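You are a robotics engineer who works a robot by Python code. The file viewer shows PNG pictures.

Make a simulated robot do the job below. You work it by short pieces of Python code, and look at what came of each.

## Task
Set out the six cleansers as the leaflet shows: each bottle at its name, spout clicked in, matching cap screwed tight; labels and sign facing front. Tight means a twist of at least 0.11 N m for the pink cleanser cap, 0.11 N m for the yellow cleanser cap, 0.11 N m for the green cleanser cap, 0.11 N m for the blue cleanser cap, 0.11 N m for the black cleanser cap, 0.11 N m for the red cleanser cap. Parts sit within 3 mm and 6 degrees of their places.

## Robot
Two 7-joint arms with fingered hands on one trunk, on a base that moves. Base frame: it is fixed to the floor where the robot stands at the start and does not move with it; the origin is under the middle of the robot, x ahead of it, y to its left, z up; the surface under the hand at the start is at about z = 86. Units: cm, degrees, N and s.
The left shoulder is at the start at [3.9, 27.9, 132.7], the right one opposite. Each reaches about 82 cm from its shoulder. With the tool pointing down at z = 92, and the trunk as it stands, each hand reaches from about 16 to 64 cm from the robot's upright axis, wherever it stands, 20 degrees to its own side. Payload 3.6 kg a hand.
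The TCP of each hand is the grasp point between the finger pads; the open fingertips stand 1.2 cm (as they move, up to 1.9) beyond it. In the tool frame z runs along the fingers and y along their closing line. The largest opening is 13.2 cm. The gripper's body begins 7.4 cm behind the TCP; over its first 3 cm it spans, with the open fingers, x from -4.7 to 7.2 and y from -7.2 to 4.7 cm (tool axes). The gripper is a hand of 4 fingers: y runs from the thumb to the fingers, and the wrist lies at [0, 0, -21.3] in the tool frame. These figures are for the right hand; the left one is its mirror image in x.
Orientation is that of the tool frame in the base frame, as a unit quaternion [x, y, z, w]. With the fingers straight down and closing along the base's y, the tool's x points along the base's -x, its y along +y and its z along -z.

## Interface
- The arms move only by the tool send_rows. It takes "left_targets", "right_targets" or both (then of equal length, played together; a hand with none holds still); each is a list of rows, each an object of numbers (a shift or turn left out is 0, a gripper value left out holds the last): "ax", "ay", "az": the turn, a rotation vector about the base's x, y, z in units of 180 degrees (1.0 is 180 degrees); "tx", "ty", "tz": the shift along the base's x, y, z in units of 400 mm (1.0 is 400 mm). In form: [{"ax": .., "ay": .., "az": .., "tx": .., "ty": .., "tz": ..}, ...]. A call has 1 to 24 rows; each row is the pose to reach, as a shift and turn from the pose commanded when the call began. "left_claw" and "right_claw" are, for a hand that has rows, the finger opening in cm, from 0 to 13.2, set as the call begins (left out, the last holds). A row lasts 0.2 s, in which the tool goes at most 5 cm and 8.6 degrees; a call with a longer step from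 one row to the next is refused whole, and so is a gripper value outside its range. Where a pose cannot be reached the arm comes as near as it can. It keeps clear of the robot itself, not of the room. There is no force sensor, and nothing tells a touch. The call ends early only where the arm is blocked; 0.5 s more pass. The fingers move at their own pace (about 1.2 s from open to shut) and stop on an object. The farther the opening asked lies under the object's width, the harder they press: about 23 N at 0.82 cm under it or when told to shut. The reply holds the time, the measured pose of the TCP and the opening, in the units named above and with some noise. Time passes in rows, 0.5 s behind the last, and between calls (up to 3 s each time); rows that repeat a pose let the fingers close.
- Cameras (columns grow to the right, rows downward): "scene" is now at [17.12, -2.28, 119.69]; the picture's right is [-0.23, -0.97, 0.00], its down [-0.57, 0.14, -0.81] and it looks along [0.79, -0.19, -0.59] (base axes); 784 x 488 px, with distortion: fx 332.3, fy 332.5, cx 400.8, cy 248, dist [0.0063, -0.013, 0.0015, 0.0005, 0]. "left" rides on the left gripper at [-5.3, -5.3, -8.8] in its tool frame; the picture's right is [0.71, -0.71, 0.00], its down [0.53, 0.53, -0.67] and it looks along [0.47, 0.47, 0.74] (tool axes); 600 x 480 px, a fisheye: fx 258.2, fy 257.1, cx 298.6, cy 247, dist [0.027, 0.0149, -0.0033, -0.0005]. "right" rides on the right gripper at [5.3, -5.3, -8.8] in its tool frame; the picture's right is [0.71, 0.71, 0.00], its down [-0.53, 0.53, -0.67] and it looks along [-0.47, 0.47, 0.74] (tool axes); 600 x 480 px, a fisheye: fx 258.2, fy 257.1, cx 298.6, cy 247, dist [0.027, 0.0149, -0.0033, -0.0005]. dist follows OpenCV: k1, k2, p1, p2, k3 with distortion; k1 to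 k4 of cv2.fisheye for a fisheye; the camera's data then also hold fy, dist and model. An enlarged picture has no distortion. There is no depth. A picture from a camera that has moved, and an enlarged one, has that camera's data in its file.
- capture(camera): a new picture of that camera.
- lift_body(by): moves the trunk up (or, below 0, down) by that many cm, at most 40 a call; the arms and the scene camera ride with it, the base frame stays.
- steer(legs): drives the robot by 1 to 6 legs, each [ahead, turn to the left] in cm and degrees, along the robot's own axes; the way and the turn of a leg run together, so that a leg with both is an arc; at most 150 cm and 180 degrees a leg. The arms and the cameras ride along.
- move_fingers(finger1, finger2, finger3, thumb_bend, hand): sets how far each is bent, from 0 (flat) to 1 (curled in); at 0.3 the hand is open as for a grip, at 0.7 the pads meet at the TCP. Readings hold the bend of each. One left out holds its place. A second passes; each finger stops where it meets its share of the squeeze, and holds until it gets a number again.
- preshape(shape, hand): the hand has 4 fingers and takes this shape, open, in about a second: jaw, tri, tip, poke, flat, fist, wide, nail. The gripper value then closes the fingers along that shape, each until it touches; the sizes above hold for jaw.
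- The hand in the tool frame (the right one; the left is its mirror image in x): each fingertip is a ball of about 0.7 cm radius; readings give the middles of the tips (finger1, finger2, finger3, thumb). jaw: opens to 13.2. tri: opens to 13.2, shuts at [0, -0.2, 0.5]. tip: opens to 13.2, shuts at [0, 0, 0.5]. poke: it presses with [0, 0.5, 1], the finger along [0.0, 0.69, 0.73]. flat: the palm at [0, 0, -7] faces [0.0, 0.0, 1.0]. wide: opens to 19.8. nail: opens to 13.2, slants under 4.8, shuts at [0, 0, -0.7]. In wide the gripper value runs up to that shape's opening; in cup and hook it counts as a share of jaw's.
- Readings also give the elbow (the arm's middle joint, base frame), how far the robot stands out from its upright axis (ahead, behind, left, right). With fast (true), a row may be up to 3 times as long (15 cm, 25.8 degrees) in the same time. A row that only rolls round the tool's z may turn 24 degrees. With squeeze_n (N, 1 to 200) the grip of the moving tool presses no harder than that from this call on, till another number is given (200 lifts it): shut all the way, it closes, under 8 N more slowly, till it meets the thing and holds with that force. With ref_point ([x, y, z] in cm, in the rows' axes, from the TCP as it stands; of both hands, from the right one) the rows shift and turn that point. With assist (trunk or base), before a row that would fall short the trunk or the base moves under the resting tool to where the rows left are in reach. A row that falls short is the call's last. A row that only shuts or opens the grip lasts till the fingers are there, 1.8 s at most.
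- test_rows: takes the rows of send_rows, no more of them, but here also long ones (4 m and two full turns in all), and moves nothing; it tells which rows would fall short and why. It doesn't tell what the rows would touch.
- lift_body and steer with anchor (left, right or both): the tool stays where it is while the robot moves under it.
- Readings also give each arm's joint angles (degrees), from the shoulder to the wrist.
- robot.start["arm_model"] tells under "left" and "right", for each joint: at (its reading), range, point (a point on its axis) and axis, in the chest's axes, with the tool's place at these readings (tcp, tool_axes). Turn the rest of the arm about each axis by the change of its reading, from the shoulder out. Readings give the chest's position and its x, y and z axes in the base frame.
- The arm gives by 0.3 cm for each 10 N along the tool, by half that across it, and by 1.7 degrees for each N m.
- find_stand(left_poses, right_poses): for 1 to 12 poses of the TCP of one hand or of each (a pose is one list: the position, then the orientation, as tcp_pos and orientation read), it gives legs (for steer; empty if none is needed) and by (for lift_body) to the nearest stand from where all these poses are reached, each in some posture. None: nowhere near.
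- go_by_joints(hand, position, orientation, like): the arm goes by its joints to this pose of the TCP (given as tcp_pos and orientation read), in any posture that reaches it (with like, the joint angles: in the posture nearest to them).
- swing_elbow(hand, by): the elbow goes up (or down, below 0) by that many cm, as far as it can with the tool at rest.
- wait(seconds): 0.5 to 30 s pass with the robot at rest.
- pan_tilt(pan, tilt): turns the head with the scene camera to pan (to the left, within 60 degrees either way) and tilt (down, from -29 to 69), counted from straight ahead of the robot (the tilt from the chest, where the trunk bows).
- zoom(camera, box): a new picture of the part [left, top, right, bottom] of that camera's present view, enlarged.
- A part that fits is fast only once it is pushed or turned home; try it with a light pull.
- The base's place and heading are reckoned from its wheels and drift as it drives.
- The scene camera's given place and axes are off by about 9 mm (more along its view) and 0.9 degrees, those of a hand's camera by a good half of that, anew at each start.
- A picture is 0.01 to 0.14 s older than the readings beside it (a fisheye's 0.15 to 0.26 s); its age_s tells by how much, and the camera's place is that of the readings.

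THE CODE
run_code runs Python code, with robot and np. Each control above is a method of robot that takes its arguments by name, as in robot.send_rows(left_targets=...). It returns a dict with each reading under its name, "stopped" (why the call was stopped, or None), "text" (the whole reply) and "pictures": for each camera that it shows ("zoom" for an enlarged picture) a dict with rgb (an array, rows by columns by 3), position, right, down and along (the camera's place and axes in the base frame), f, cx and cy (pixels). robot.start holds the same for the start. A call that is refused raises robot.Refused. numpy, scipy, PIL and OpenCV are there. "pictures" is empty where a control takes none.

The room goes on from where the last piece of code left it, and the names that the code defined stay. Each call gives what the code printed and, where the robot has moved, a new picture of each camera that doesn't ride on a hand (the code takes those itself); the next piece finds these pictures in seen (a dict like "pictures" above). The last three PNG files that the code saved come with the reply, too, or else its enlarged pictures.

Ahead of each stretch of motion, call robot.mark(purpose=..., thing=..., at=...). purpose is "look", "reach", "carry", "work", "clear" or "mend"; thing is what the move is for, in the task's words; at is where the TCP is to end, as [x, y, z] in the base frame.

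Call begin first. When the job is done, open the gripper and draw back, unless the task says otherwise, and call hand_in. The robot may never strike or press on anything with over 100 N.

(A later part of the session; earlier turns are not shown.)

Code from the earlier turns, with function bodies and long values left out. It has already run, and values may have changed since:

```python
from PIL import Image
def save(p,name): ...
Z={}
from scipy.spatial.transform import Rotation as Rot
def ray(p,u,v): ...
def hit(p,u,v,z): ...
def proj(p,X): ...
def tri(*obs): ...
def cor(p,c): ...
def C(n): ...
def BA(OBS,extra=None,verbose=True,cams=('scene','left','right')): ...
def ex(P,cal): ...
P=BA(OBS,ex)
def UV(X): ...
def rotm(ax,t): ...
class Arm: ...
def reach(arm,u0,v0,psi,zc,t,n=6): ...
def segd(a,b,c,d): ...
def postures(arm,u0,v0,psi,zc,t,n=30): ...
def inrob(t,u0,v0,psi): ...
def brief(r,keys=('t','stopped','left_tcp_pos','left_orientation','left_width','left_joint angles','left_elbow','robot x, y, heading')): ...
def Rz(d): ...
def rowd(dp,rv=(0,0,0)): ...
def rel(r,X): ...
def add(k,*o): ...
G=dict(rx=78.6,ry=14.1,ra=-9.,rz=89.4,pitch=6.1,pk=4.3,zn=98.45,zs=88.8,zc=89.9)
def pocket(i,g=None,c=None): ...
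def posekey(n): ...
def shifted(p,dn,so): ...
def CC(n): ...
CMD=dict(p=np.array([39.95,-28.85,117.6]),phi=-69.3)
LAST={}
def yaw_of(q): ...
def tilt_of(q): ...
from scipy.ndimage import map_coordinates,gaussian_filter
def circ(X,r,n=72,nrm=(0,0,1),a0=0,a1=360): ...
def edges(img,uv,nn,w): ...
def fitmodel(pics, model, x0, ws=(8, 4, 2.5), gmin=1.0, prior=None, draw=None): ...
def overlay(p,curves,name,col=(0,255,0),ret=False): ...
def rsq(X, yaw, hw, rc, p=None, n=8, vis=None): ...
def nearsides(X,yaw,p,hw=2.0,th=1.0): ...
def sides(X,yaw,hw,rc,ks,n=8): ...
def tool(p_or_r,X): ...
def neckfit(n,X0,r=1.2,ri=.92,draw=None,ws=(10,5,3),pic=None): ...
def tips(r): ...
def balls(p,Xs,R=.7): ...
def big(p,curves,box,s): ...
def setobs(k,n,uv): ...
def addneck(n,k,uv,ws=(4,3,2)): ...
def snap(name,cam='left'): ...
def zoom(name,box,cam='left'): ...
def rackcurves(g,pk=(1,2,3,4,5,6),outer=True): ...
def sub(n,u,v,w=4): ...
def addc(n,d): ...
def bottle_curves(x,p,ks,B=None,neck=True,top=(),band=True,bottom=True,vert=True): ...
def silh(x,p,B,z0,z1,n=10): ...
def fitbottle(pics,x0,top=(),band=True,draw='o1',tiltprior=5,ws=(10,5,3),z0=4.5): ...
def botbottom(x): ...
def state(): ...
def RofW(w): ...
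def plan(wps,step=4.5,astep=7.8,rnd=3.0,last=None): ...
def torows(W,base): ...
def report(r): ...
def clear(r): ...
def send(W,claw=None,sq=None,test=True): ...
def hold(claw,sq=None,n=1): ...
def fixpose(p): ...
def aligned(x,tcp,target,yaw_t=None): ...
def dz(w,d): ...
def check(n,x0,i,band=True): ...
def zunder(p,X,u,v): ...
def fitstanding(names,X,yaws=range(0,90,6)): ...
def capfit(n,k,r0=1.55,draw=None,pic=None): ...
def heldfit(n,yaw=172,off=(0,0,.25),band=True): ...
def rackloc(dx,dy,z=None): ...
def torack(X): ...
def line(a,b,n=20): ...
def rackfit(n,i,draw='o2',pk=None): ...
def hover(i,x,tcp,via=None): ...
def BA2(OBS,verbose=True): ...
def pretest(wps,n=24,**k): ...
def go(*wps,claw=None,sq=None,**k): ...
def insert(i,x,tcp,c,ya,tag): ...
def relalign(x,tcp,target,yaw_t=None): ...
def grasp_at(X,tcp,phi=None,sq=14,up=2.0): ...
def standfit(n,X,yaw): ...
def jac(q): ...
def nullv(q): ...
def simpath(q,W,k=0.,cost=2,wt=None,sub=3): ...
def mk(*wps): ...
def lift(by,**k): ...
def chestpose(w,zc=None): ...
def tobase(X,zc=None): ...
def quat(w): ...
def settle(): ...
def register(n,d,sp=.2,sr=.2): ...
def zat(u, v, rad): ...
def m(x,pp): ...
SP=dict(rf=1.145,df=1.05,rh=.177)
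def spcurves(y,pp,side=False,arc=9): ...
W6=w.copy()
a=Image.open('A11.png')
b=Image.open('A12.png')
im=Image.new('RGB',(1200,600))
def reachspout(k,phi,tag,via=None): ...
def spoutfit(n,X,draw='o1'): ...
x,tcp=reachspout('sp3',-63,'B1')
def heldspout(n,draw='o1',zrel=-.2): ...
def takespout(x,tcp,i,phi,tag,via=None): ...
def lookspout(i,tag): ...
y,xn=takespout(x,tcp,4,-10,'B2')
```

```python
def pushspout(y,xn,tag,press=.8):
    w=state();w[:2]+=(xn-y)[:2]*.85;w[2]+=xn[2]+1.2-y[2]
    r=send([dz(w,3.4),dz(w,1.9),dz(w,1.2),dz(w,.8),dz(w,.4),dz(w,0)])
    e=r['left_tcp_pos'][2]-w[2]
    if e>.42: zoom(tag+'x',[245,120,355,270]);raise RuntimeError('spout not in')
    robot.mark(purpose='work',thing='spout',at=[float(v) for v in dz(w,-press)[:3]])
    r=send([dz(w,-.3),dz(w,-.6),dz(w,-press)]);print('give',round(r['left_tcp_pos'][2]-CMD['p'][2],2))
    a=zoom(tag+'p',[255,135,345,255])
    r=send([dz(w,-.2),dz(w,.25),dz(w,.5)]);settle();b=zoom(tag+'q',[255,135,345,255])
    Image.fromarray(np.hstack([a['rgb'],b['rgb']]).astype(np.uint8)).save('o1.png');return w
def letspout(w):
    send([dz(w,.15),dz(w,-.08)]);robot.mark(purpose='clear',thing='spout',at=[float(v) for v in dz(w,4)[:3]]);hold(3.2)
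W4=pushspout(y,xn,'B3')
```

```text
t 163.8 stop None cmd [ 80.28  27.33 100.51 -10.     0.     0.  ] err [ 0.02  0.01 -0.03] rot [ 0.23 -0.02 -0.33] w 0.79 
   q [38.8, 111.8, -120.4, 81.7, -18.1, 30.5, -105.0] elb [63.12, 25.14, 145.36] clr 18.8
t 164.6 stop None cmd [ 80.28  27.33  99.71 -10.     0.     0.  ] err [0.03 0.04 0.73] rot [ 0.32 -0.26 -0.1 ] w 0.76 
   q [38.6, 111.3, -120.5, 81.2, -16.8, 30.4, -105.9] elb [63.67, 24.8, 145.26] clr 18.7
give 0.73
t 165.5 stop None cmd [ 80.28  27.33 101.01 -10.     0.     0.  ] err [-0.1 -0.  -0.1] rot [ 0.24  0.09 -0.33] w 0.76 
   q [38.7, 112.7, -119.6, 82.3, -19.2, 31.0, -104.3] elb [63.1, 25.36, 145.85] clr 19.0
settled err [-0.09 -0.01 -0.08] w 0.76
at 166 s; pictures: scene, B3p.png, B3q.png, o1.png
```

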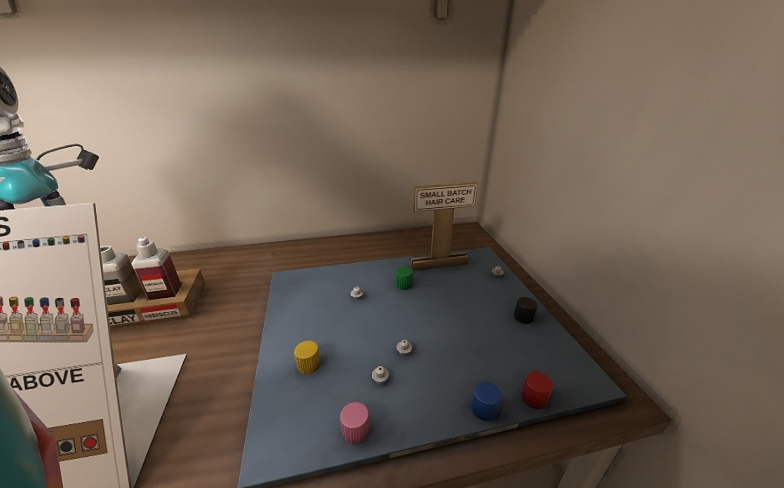

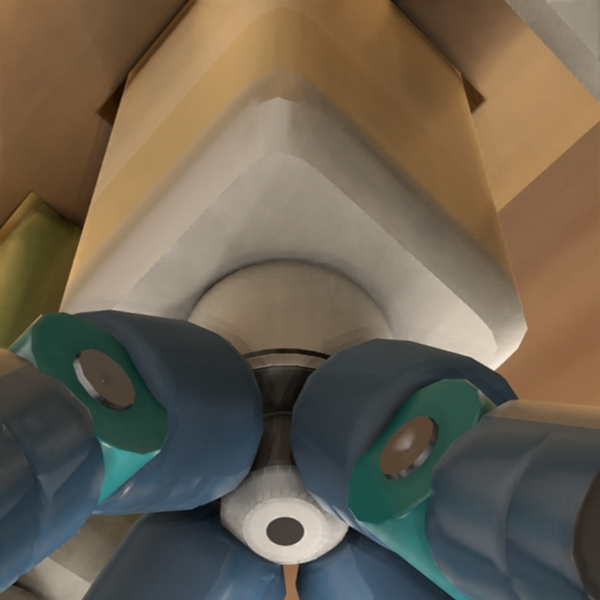

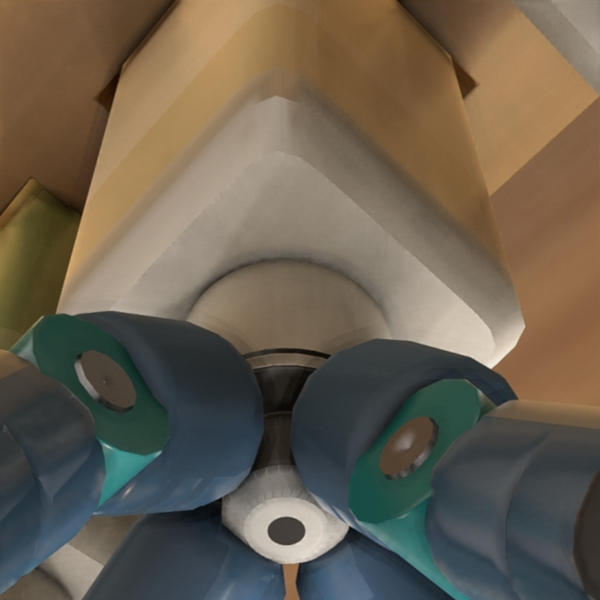

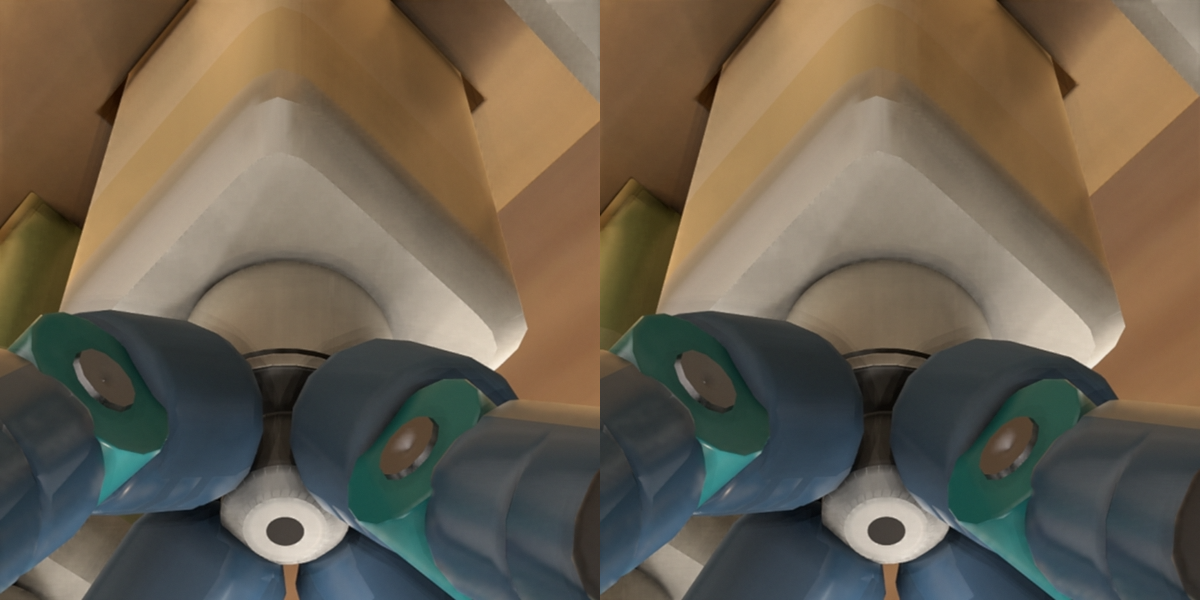

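```python
letspout(W4)
x,tcp=reachspout('sp6',-60,'C1');save(Z['C1'],'C1.png');Image.open('o1.png').save('o3.png')
assert np.linalg.norm(x[:2]-P['sp6'][:2])<.5
y,xn=takespout(x,tcp,3,-5,'C2')
```

```text
t 166.8 stop None cmd [ 80.28  27.33 100.43 -10.     0.     0.  ] err [-0.09 -0.07  0.1 ] rot [ 0.1  -0.12 -0.33] w 0.76 
   q [38.4, 111.9, -120.0, 82.1, -18.0, 30.2, -105.1] elb [63.53, 25.09, 145.33] clr 18.7
t 168.0 stop None cmd [ 80.28  27.33 100.43 -10.     0.     0.  ] err [-0.27  0.05 -0.06] rot [ 0.11 -0.01 -0.33] w 3.12 
   q [38.4, 111.9, -120.0, 82.1, -17.9, 30.2, -105.1] elb [63.53, 25.09, 145.33] clr 18.5
t 171.3 stop None cmd [ 68.23 -16.32  92.5  -60.     0.     0.  ] err [-0.16 -0.23 -0.21] rot [-0.16 -0.04  0.1 ] w 3.12 
   q [52.7, 69.8, -88.1, 80.6, -91.1, 51.1, -58.3] elb [65.88, 5.89, 131.68] clr 19.3
settled err [-0.1  -0.17 -0.12] w 3.12
spout [ 68.12 -16.26  89.26] 0.96 d [ 0.01  0.28 -3.08]
('every row is in reach', 2)
t 172.5 stop None cmd [ 68.18 -16.14  89.44 -60.     0.     0.  ] err [-0.12  0.1  -0.03] rot [-0.1   0.06  0.1 ] w 3.12 
   q [50.1, 66.7, -88.3, 76.4, -91.4, 48.7, -59.7] elb [64.99, 5.49, 129.89] clr 17.7
t 174.0 stop None cmd [ 68.18 -16.14  89.44 -60.     0.     0.  ] err [-0.35 -0.08 -0.03] rot [-0.16 -0.04  0.1 ] w 0.48 
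   q [50.2, 66.8, -88.3, 76.6, -91.4, 48.7, -59.5] elb [65.01, 5.28, 130.07] clr 17.9
[[-1.41, 0.02, 0.66], [-0.05, 1.28, 0.69], [1.03, 0.0, 0.56], [0.03, -0.81, 0.64]]
t 177.6 stop None cmd [ 81.28  33.47 105.3   -5.     0.     0.  ] err [-0.05  0.02  0.18] rot [-0.   -0.11 -0.16] w 0.35 
   q [46.9, 117.7, -131.7, 75.5, -11.9, 39.6, -111.8] elb [61.59, 27.17, 147.31] clr 21.8
settled err [-0.06  0.06  0.21] w 0.35
held spout [ 81.48  33.65 105.19] 0.76 rel [ 0.22  0.18 -0.3 ]
neck [81.11 33.37 99.01] 0.73 neck-spout [-0.37 -0.28 -6.17]
at 178 s; pictures: scene, C2b.png, o1.png, o2.png
```

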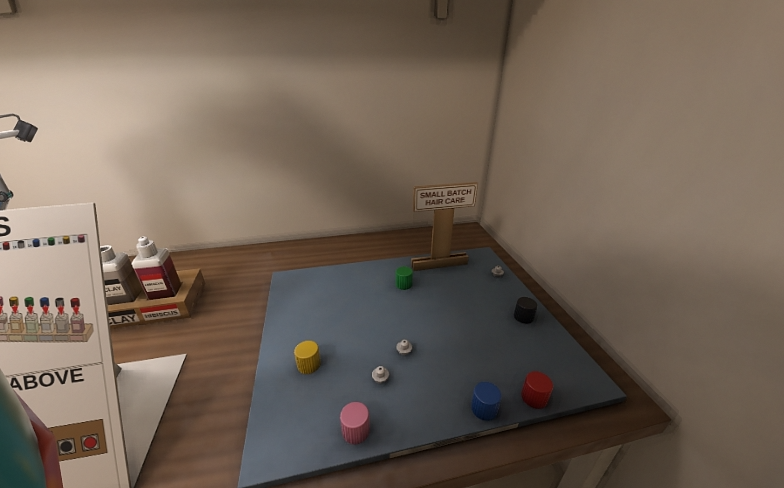

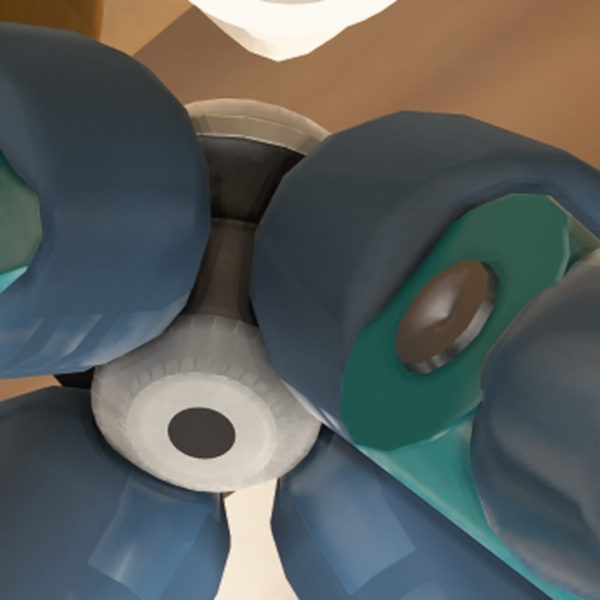

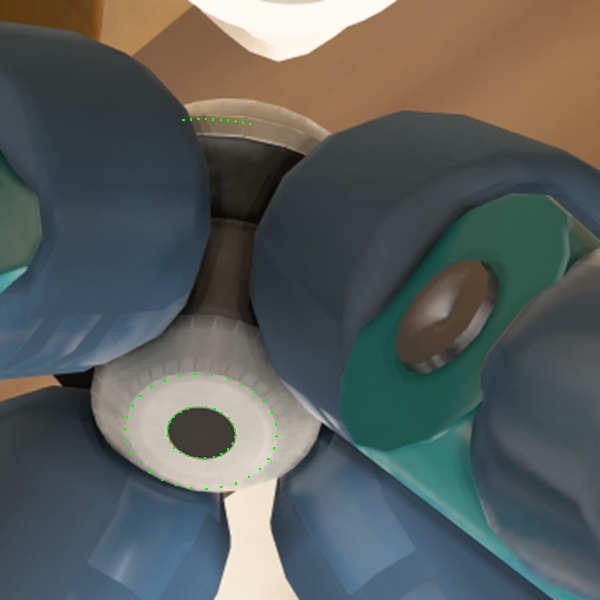

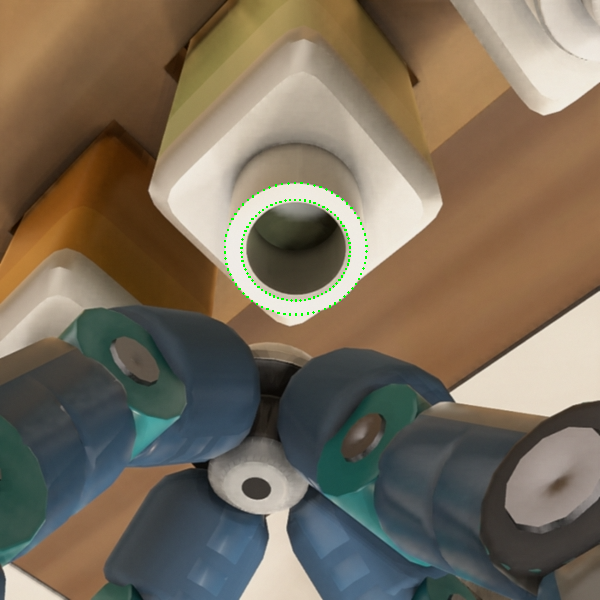

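```python
def spc2(y,pp,S=None,arcs=(14,12,12,14),ctr=0):
    S=S or SP;R=Rot.from_rotvec(np.radians([y[3],y[4],0])).as_matrix();b=np.degrees(np.arctan2(*(pp['position']-y[:3])[1::-1]))+ctr;o=np.zeros(3)
    cs=[circ(o,S['rh'],30),circ(o,S['rt'],30),circ([0,0,-S['dp']],S['rp'],16,a0=b-arcs[0]*1.6,a1=b+arcs[0]*1.6),circ([0,0,-S['dl']],S['rf'],14,a0=b-arcs[1],a1=b+arcs[1]),circ([0,0,-S['df']],S['rf'],14,a0=b-arcs[2],a1=b+arcs[2])]
    return [c@R.T+y[:3] for c in cs]
p=C('B2b');yb,_=heldspout('B2b',draw='o2')
s,i=fitmodel([p],lambda s,pp:spc2(np.r_[yb,0,0],pp,dict(SP,dp=s[0],dl=s[1],df=s[2])),[2.0,1.25,1.08],ws=(10,5,3),draw='o2',gmin=.5);print(s,i)
SP.update(dp=s[0],dl=s[1],df=s[2])
def tiltfit(n,y,draw='o1'):
    p=C(n);b=np.arctan2(*(p['position']-y)[1::-1]);ax=np.array([np.cos(b),np.sin(b)]);best=None
    for a in(-8,-4,0,4,8):
        t,i=fitmodel([p],lambda t,pp:spc2(np.r_[y,t],pp),ax*a,ws=(8,4,2.5),gmin=.5)
        if best is None or i>best[1]: best=(t,i)
    overlay(p,spc2(np.r_[y,best[0]],p),draw);print('tilt',best);return best[0]
print(tiltfit('B2b',yb,'o3'));t=tiltfit('C2b',y)
```

```text
held spout [ 80.43  27.22 105.03] 0.97 rel [-0.09 -0.07 -0.28]
[2.01 1.29 1.1 ] 0.78
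tilt (array([-0.04,  0.07]), 0.8)
[-0.04  0.07]
tilt (array([-1.67,  2.94]), 0.8)
at 178 s; pictures: o2.png, o3.png, o1.png
```

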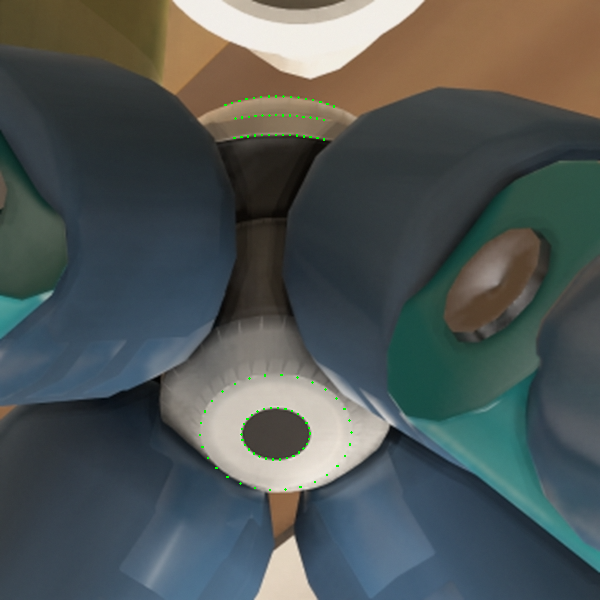

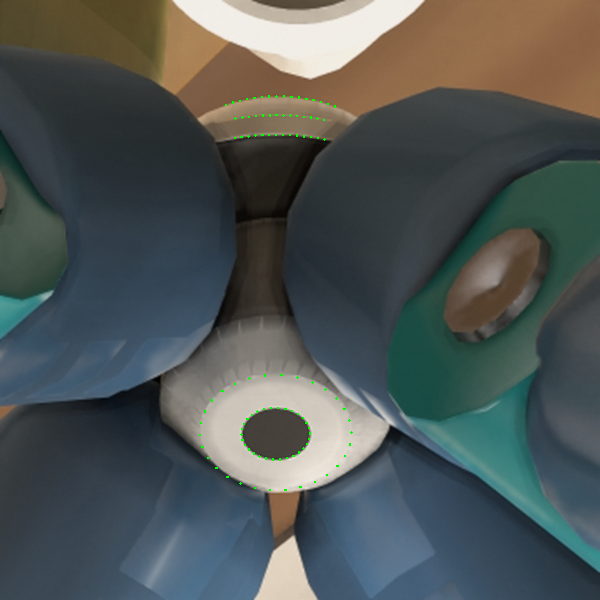

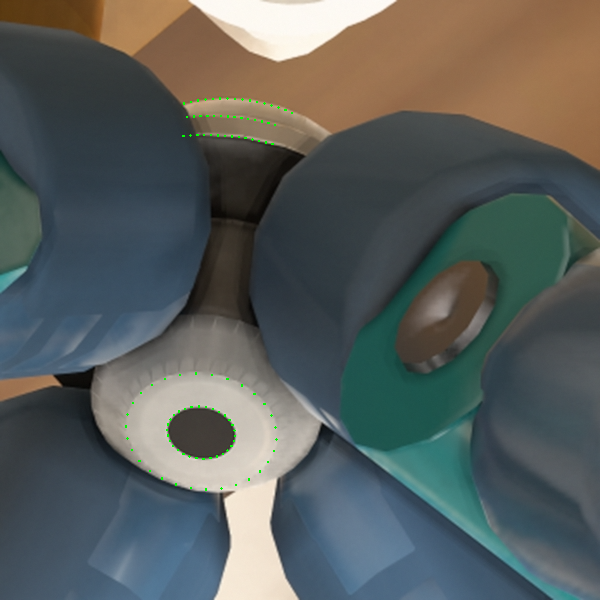

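```python
def pushspout(y,xn,t,tag,press=.8):
    tcp=Z[tag+'a']['tcp']
    if np.hypot(*t)<1.5: t=np.zeros(2)
    w=aligned(np.r_[y,0,t],tcp,xn+[0,0,1.2]);w[:3]+=.75*(CMD['p']-tcp);print(w)
    r=send([dz(w,3.4),dz(w,1.9),dz(w,1.2),dz(w,.8),dz(w,.4),dz(w,0)])
    e=r['left_tcp_pos'][2]-w[2]
    if e>.42: zoom(tag+'x',[245,120,355,270]);raise RuntimeError('spout not in')
    robot.mark(purpose='work',thing='spout',at=[float(v) for v in dz(w,-press)[:3]])
    r=send([dz(w,-.3),dz(w,-.6),dz(w,-press)]);print('give',round(r['left_tcp_pos'][2]-CMD['p'][2],2))
    a=zoom(tag+'p',[255,135,345,255])
    r=send([dz(w,-.2),dz(w,.25),dz(w,.5)]);settle();b=zoom(tag+'q',[255,135,345,255])
    import os;os.remove(tag+'p.png');os.remove(tag+'q.png')
    Image.fromarray(np.hstack([a['rgb'],b['rgb']]).astype(np.uint8)).save('o1.png');return w
W3=pushspout(y,xn,t,'C2')
```

```text
[ 80.89  33.18 100.35  -5.     1.67  -2.94]
t 179.8 stop None cmd [ 80.89  33.18 100.35  -5.     1.67  -2.94] err [-0.06  0.04  0.19] rot [ 0.37 -0.02  0.19] w 0.34 
   q [39.8, 110.0, -132.2, 77.2, 2.1, 28.6, -119.8] elb [63.49, 25.03, 144.78] clr 17.8
t 180.6 stop None cmd [80.89 33.18 99.55 -5.    1.67 -2.94] err [-0.1   0.24  1.02] rot [ 0.36 -0.36  0.19] w 0.36 
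   q [39.3, 109.5, -132.3, 76.8, 3.8, 28.5, -121.0] elb [63.87, 24.94, 144.56] clr 17.6
give 1.02
t 181.5 stop None cmd [ 80.89  33.18 100.85  -5.     1.67  -2.94] err [-0.02  0.03 -0.17] rot [ 0.26 -0.01  0.19] w 0.34 
   q [39.8, 110.6, -131.5, 77.4, 0.5, 28.9, -118.6] elb [63.33, 25.0, 144.85] clr 17.9
settled err [ 0.01  0.05 -0.16] w 0.35
at 182 s; pictures: scene, o1.png
```

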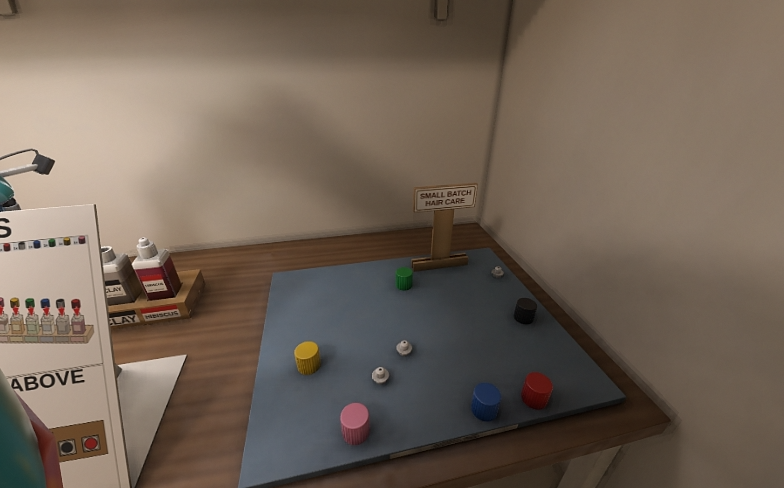

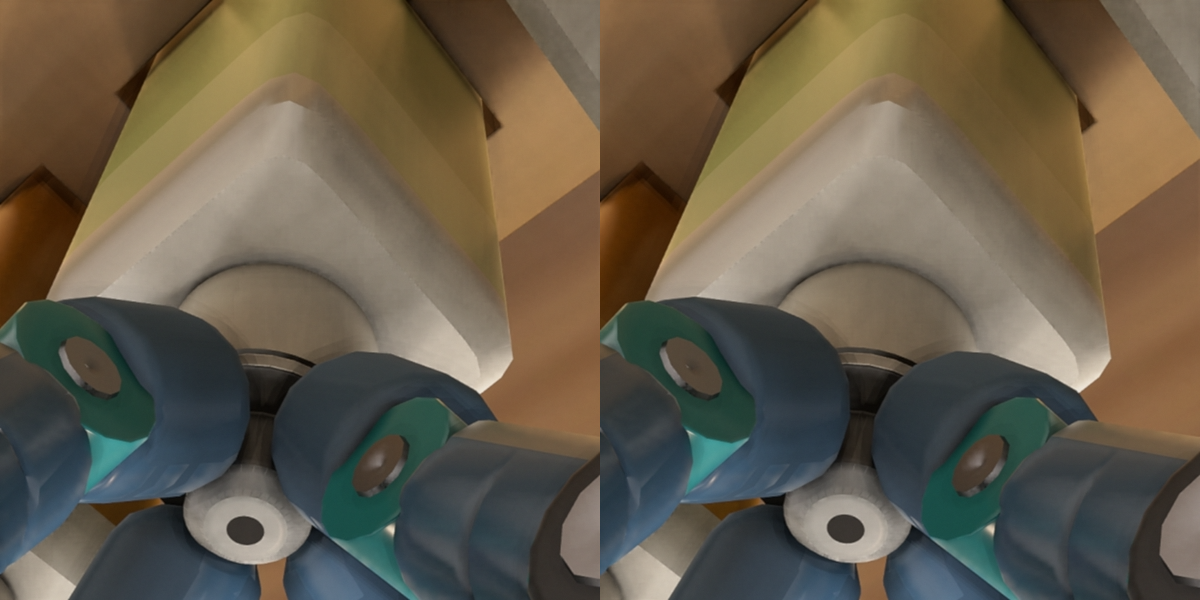

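```python
def letspout(w,dzz=0):
    send([dz(w,.2+dzz),dz(w,dzz)]);robot.mark(purpose='clear',thing='spout',at=[float(v) for v in dz(w,4)[:3]]);hold(3.2)
send([dz(W3,.1)]);robot.mark(purpose='clear',thing='spout',at=[float(v) for v in dz(W3,4)[:3]]);hold(3.2)
x,tcp=reachspout('sp2',-90,'D1',via=[[73,1,103.5,-45]]);Image.open('o1.png').save('o3.png')
assert np.linalg.norm(x[:2]-P['sp2'][:2])<.5
print(LAST['r']['chest position'])
```

```text
t 182.5 stop None cmd [ 80.89  33.18 100.45  -5.     1.67  -2.94] err [ 0.06 -0.01  0.11] rot [ 0.26 -0.01  0.19] w 0.36 
   q [39.5, 109.9, -131.8, 76.9, 2.0, 28.9, -119.6] elb [63.82, 25.03, 144.63] clr 17.9
t 183.5 stop None cmd [ 80.89  33.18 100.45  -5.     1.67  -2.94] err [ 0.01  0.05 -0.09] rot [ 0.15 -0.01  0.19] w 3.22 
   q [39.5, 109.8, -131.8, 76.9, 2.2, 28.9, -119.8] elb [63.59, 24.96, 144.53] clr 17.7
t 187.5 stop None cmd [ 53.17 -19.47  92.5  -90.     0.     0.  ] err [-0.14 -0.1   0.21] rot [-0.08 -0.08  0.16] w 3.27 
   q [52.3, 61.0, -83.5, 99.0, -110.0, 60.7, -56.9] elb [64.05, 2.62, 128.94] clr 18.9
settled err [-0.14 -0.09  0.21] w 3.27
spout [ 53.18 -19.36  89.24] 0.72 d [ 0.11  0.25 -3.39]
('every row is in reach', 2)
[8.16, 6.23, 136.47]
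at 188 s; pictures: scene, D1.png, o1.png, o3.png
```

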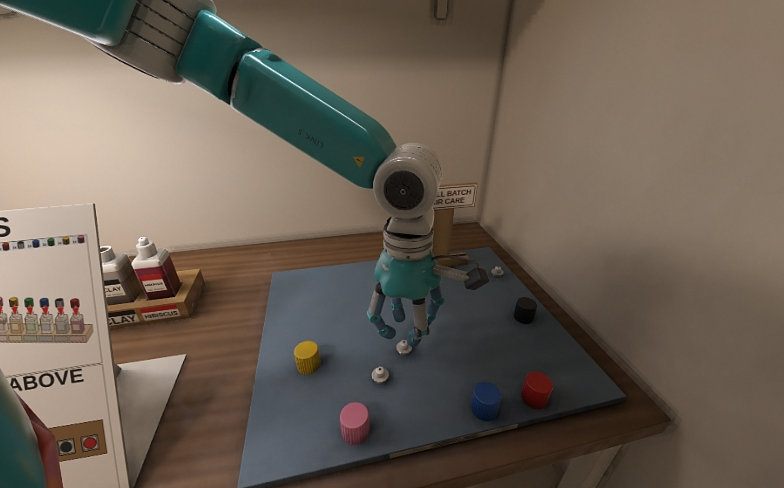

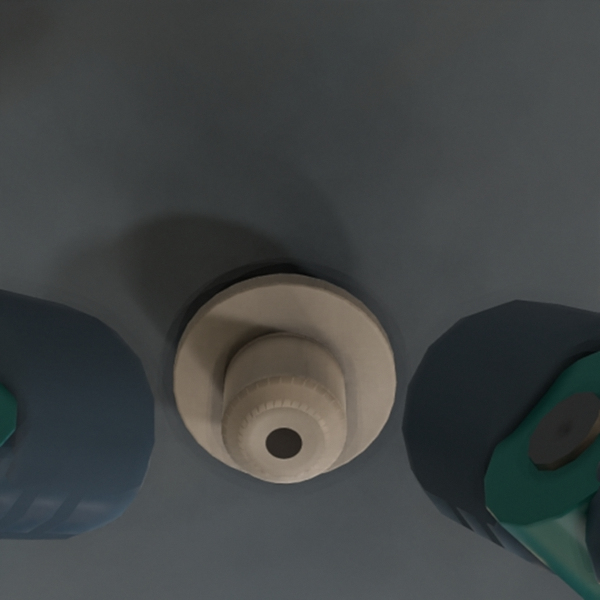

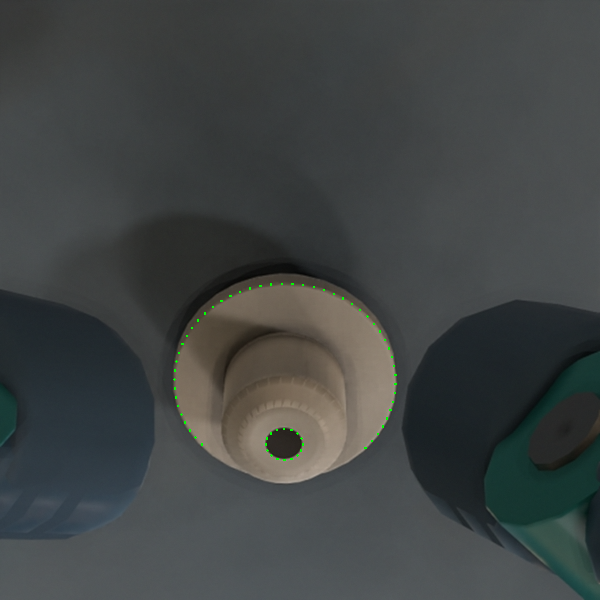

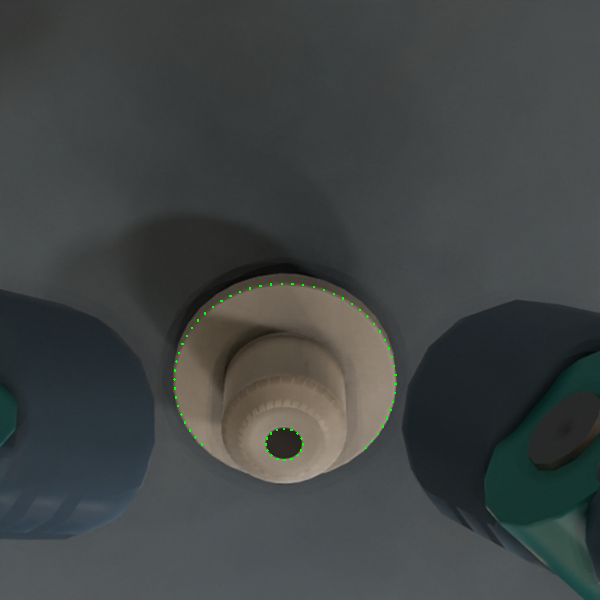

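```python
def takespout(x,tcp,i,phi,tag,via=None):
    r=grasp_at(np.array([x[0],x[1],G['zs']+.13]),tcp,sq=8,up=1.5);assert .3<r['left_width']<1.1
    return carryspout(i,phi,tag,via)
def carryspout(i,phi,tag,via=None):
    N=pocket(i);robot.mark(purpose='carry',thing='spout',at=[float(N[0]),float(N[1]),100.4]);c=CMD['p'];f=CMD['phi']
    path=[[c[0],c[1],96,f]]+(via or [[75.5,3,105,f+(phi-f)*.5]])+[[N[0]-.5,N[1]-3,105.5,phi],[N[0],N[1],105.3,phi]]
    t=pretest(path+[[N[0],N[1],99.4,phi]]);assert t[0].startswith('every'),t
    go(*path,last=.25);settle();y,xn=lookspout(i,tag);return y,xn,tiltfit(tag+'b',y)
y,xn,t=takespout(x,tcp,2,0,'D2',via=[[74,1,105,-45]])
```

```text
t 189.2 stop None cmd [ 53.23 -19.29  89.3  -90.     0.     0.  ] err [ 0.13 -0.3  -0.02] rot [-0.08  0.08  0.32] w 3.27 
   q [49.7, 57.9, -84.4, 93.8, -111.6, 57.6, -58.4] elb [63.32, 2.53, 127.0] clr 17.3
t 190.7 stop None cmd [ 53.23 -19.29  89.3  -90.     0.     0.  ] err [ 0.04 -0.14  0.13] rot [-0.08  0.08  0.32] w 0.69 
   q [49.7, 58.2, -84.4, 94.1, -111.7, 57.7, -58.2] elb [63.47, 2.35, 127.24] clr 17.5
[[-1.17, -0.03, 0.56], [0.02, 1.26, 0.6], [1.34, 0.0, 0.62], [0.06, -1.09, 0.57]]
t 194.9 stop None cmd [ 82.17  39.61 105.3    0.     0.     0.  ] err [ 0.07 -0.07  0.06] rot [ 0.23  0.23 -0.23] w 0.72 
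   q [31.8, 107.4, -138.8, 61.5, 21.3, 48.8, -130.6] elb [64.04, 25.32, 143.6] clr 21.9
settled err [ 0.07 -0.11  0.06] w 0.72
held spout [ 82.09  39.62 105.13] 1.0 rel [-0.14  0.08 -0.23]
neck [82.07 39.59 99.04] 0.77 neck-spout [-0.02 -0.03 -6.09]
tilt (array([-0.52,  1.03]), 0.74)
at 195 s; pictures: scene, D2b.png, o2.png, o1.png
```

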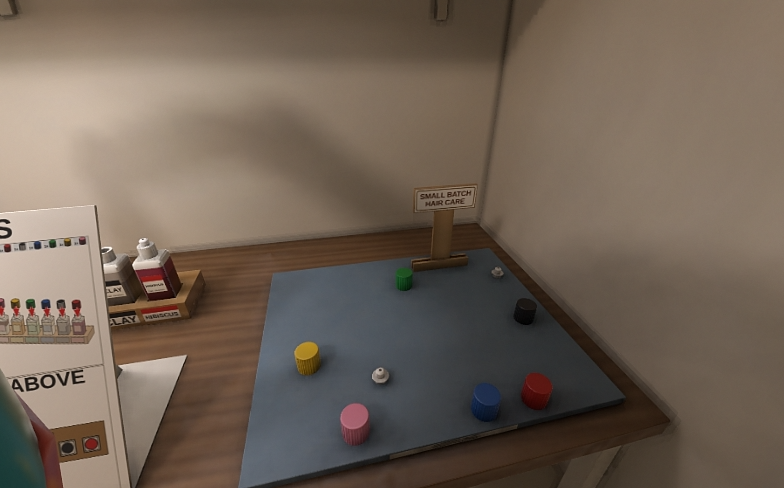

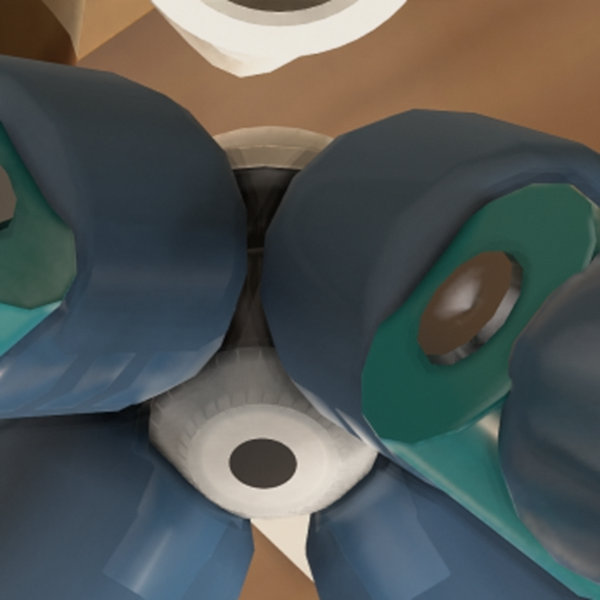

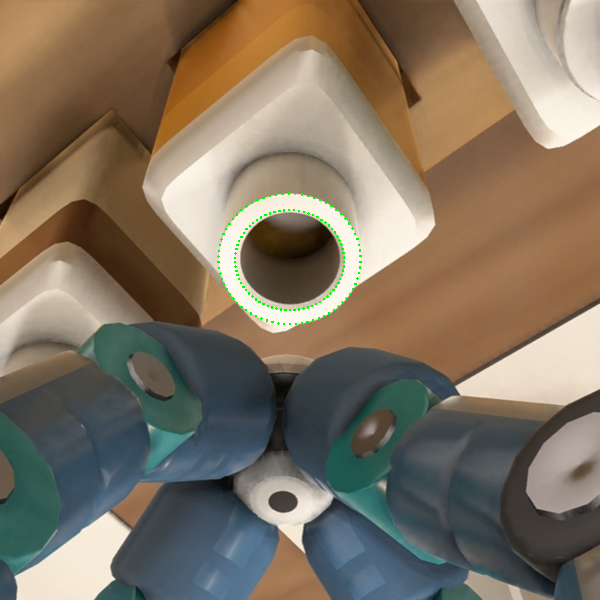

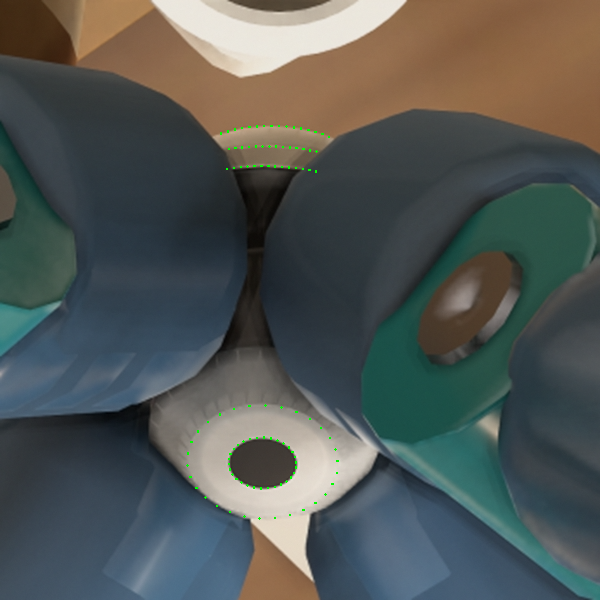

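```python
def pushspout(y,xn,t,tag,press=.8):
    tcp=Z[tag+'a']['tcp']
    if np.hypot(*t)<1.5: t=np.zeros(2)
    w=aligned(np.r_[y,0,t],tcp,xn+[0,0,1.2]);w[:3]+=.75*(CMD['p']-tcp);print(w)
    r=send([dz(w,3.4),dz(w,1.9),dz(w,1.2),dz(w,.8),dz(w,.4),dz(w,0)])
    e=r['left_tcp_pos'][2]-w[2]
    if e>.42: zoom(tag+'x',[245,120,355,270]);raise RuntimeError('spout not in')
    robot.mark(purpose='work',thing='spout',at=[float(v) for v in dz(w,-press)[:3]])
    r=send([dz(w,-.3),dz(w,-.6),dz(w,-press)]);zp=r['left_tcp_pos'][2];print('give',round(zp-CMD['p'][2],2))
    a=zoom(tag+'p',[255,135,345,255]);w[2]=.5*(w[2]+zp)
    r=send([dz(w,-.2),dz(w,.3),dz(w,.6)]);settle();b=zoom(tag+'q',[255,135,345,255])
    import os;os.remove(tag+'p.png');os.remove(tag+'q.png')
    Image.fromarray(np.hstack([a['rgb'],b['rgb']]).astype(np.uint8)).save('o1.png');return w
W2=pushspout(y,xn,t,'D2')
```

```text
[ 82.16  39.56 100.42   0.     0.     0.  ]
t 197.0 stop None cmd [ 82.16  39.56 100.42   0.     0.     0.  ] err [ 0.02  0.01 -0.  ] rot [ 0.11 -0.23 -0.11] w 0.73 
   q [14.5, 100.2, -124.7, 58.2, 28.5, 46.4, -133.3] elb [64.67, 25.08, 139.72] clr 18.6
t 197.8 stop None cmd [82.16 39.56 99.62  0.    0.    0.  ] err [0.04 0.04 0.77] rot [ 0.34 -0.46  0.  ] w 0.75 
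   q [14.2, 99.9, -124.5, 57.7, 28.8, 46.3, -133.3] elb [64.66, 24.85, 139.61] clr 18.5
give 0.77
t 198.7 stop None cmd [ 82.16  39.56 101.01   0.     0.     0.  ] err [-0.17 -0.06 -0.1 ] rot [ 0.   -0.23 -0.11] w 0.74 
   q [14.7, 101.1, -124.2, 59.0, 27.6, 46.3, -133.1] elb [64.53, 25.28, 140.19] clr 18.7
settled err [-0.13 -0.02 -0.08] w 0.74
at 199 s; pictures: scene, o1.png
```

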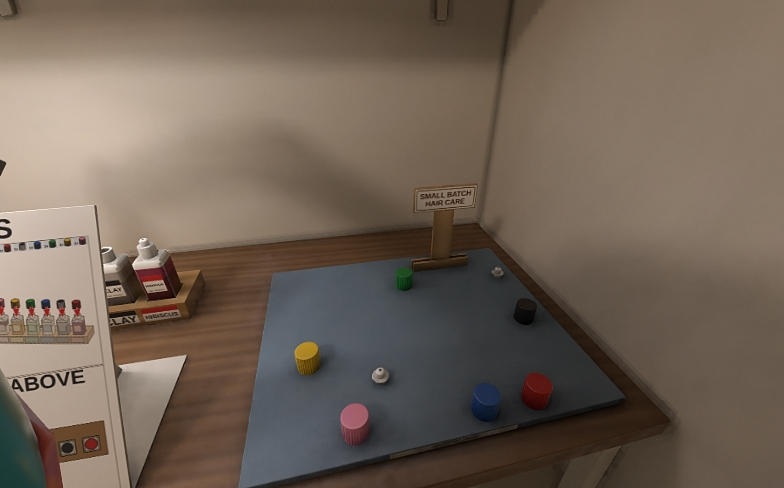

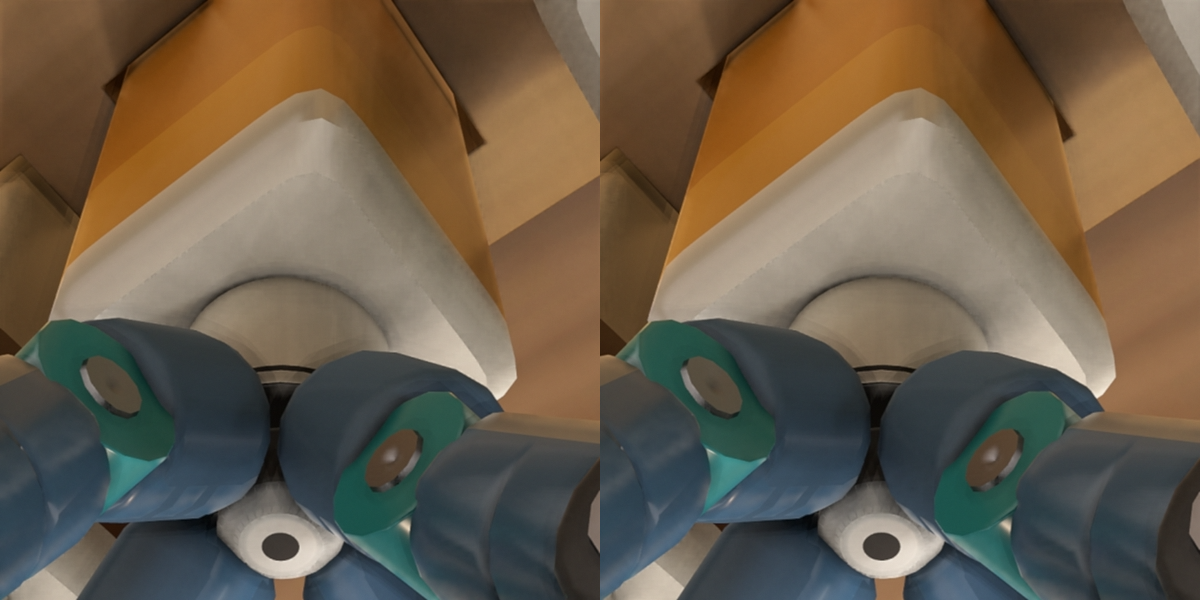

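```python
letspout(W2)
N=pocket(1);c=CMD['p']
for zc in(0,3,5.3):
    print(zc,pretest([[c[0],c[1],105.3+zc,0],[N[0],N[1],105.3+zc,10],[N[0],N[1],99.3+zc,10]]))
```

```text
t 199.9 stop None cmd [ 82.16  39.56 100.41   0.     0.     0.  ] err [-0.15 -0.04 -0.05] rot [ 0.   -0.34 -0.11] w 0.74 
   q [14.0, 100.3, -124.0, 58.3, 28.4, 46.2, -133.4] elb [64.78, 24.9, 139.91] clr 18.4
t 201.3 stop None cmd [ 82.16  39.56 100.41   0.     0.     0.  ] err [-0.2  -0.13 -0.09] rot [ 0.   -0.23  0.  ] w 3.26 
   q [14.0, 100.1, -124.0, 58.3, 28.5, 46.2, -133.4] elb [64.55, 24.74, 139.86] clr 18.4
0 ('every row is in reach', 6)
3 ('every row is in reach', 6)
5.3 ('every row is in reach', 7)
at 201 s; pictures: scene
```

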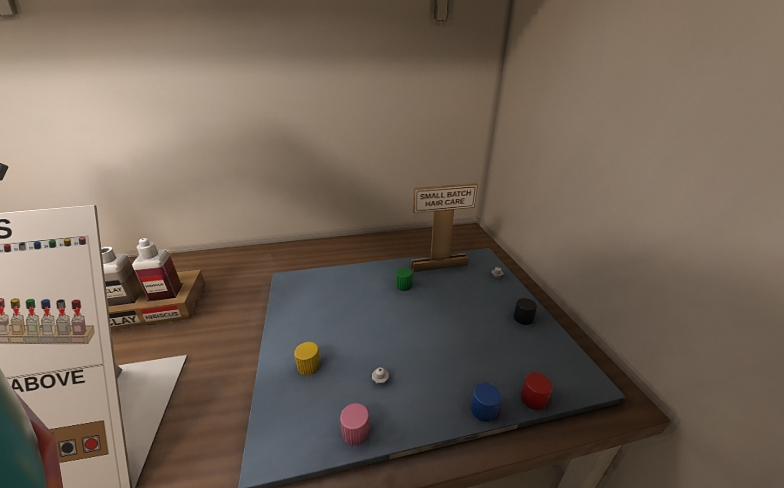

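```python
x,tcp=reachspout('sp1',-80,'E1',via=[[72,0,103.5,-42]])
assert np.linalg.norm(x[:2]-P['sp1'][:2])<.5
y,xn,t=takespout(x,tcp,1,10,'E2',via=[[73,0,105,-40],[79,18,105.5,-15]])
```

```text
t 206.1 stop None cmd [ 49.86 -14.66  92.5  -80.     0.     0.  ] err [ 0.15 -0.08 -0.22] rot [-0.16 -0.01  0.23] w 3.3 
   q [40.6, 63.2, -74.3, 110.5, -120.2, 66.6, -40.2] elb [64.34, 7.05, 126.64] clr 14.6
settled err [ 0.16 -0.06 -0.22] w 3.3
spout [ 49.91 -14.54  89.15] 0.7 d [-0.2   0.22 -3.14]
('every row is in reach', 2)
t 207.4 stop None cmd [ 49.78 -14.49  89.46 -80.     0.     0.  ] err [ 0.06 -0.15  0.04] rot [ 0.    0.   -0.18] w 3.3 
   q [38.8, 60.2, -75.6, 105.9, -122.3, 64.1, -41.7] elb [63.6, 6.75, 125.03] clr 13.3
t 208.9 stop None cmd [ 49.78 -14.49  89.46 -80.     0.     0.  ] err [ 0.11 -0.14  0.09] rot [ 0.    0.   -0.18] w 0.87 
   q [38.8, 60.3, -75.6, 106.0, -122.4, 64.1, -41.6] elb [63.46, 6.85, 124.89] clr 13.1
[[-1.15, -0.09, 0.66], [0.02, 1.27, 0.58], [1.27, -0.02, 0.59], [0.07, -1.11, 0.53]]
t 213.6 stop None cmd [ 83.05  45.75 105.3   10.     0.     0.  ] err [-0.01 -0.02  0.09] rot [ 0.12 -0.1  -0.02] w 0.93 
   q [-4.3, 97.0, -120.2, 42.8, 39.4, 62.1, -127.2] elb [63.8, 27.58, 138.0] clr 21.1
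settled err [ 0.02 -0.03  0.1 ] w 0.93
held spout [ 82.9   45.62 105.01] 0.97 rel [-0.18 -0.07 -0.29]
neck [82.73 45.76 98.05] 0.46 neck-spout [-0.17  0.14 -6.96]
tilt (array([-1.8 , -0.51]), 0.78)
at 214 s; pictures: scene, E2b.png, o2.png, o1.png
```

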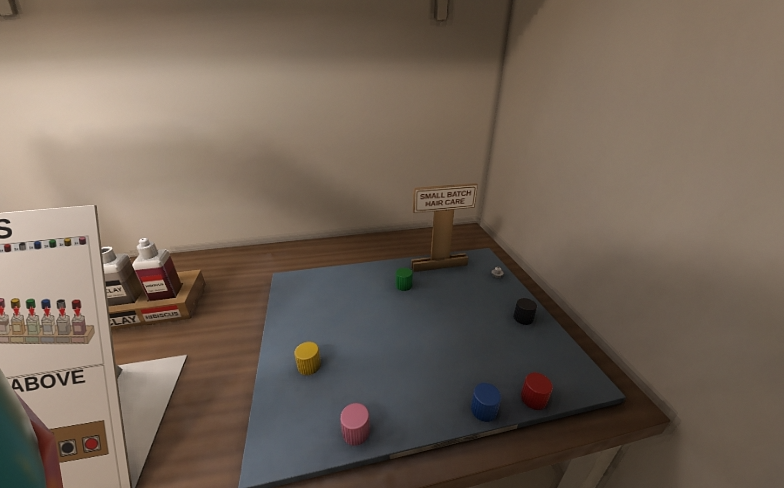

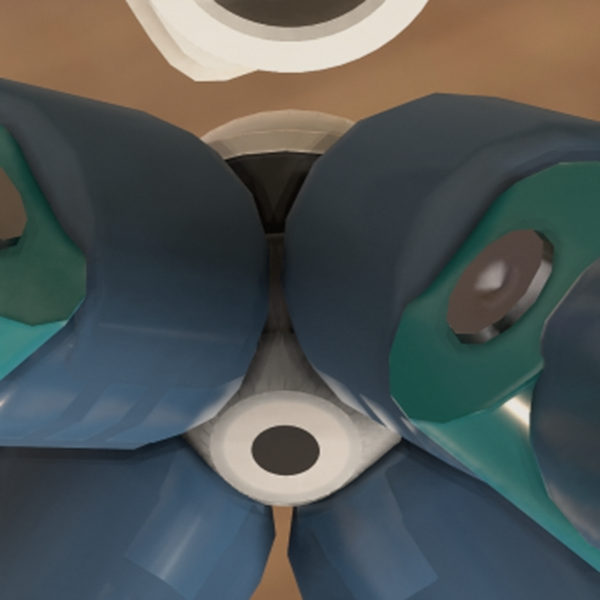

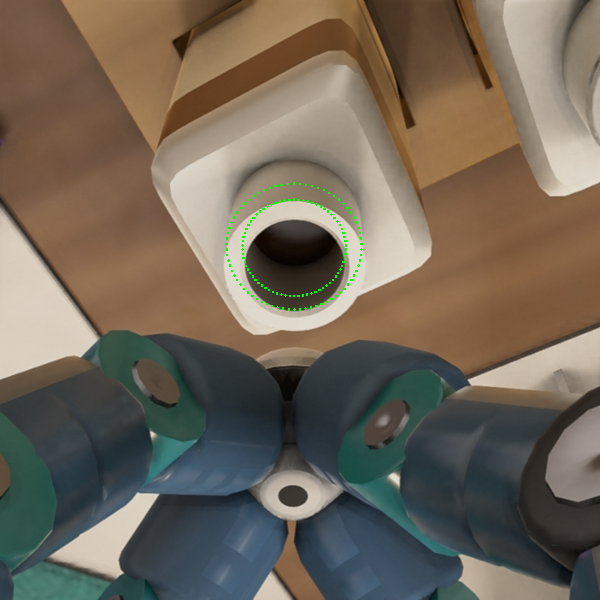

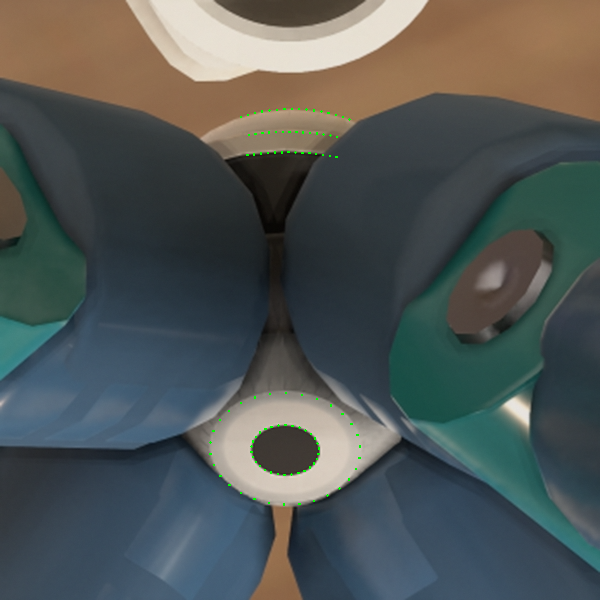

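```python
p=C('E2a');xn,q,_,_=neckfit('E2a',hit(p,296,266,99.0),ws=(6,4,3),draw='o2');print(xn,q,xn-y,xn-pocket(1))
assert q>.65 and abs(xn[2]-99)<.25
W1=pushspout(y,xn,t,'E2')
```

```text
[82.82 45.7  98.98] 0.76 [-0.08  0.08 -6.02] [-0.24 -0.06  9.25]
[ 82.98  45.8  100.48  10.     1.8    0.51]
t 215.8 stop None cmd [ 82.98  45.8  100.48  10.     1.8    0.51] err [-0.15  0.03 -0.01] rot [ 0.25 -0.33 -0.02] w 0.88 
   q [-5.0, 90.4, -119.0, 38.1, 38.4, 58.3, -124.8] elb [63.64, 27.87, 134.83] clr 17.5
t 216.9 stop None cmd [82.98 45.8  99.68 10.    1.8   0.51] err [-0.    0.09  0.73] rot [ 0.26 -0.44 -0.14] w 0.94 
   q [-5.8, 89.4, -118.8, 36.2, 38.7, 59.1, -124.2] elb [63.3, 28.35, 134.01] clr 17.2
give 0.73
t 218.0 stop None cmd [ 82.98  45.8  101.04  10.     1.8    0.51] err [ 0.08 -0.04 -0.1 ] rot [-0.01  0.11 -0.01] w 0.88 
   q [-5.2, 90.9, -118.6, 38.1, 37.9, 59.0, -124.5] elb [63.5, 27.88, 135.14] clr 18.0
settled err [ 0.08 -0.04 -0.07] w 0.88
at 218 s; pictures: scene, o2.png, o1.png
```

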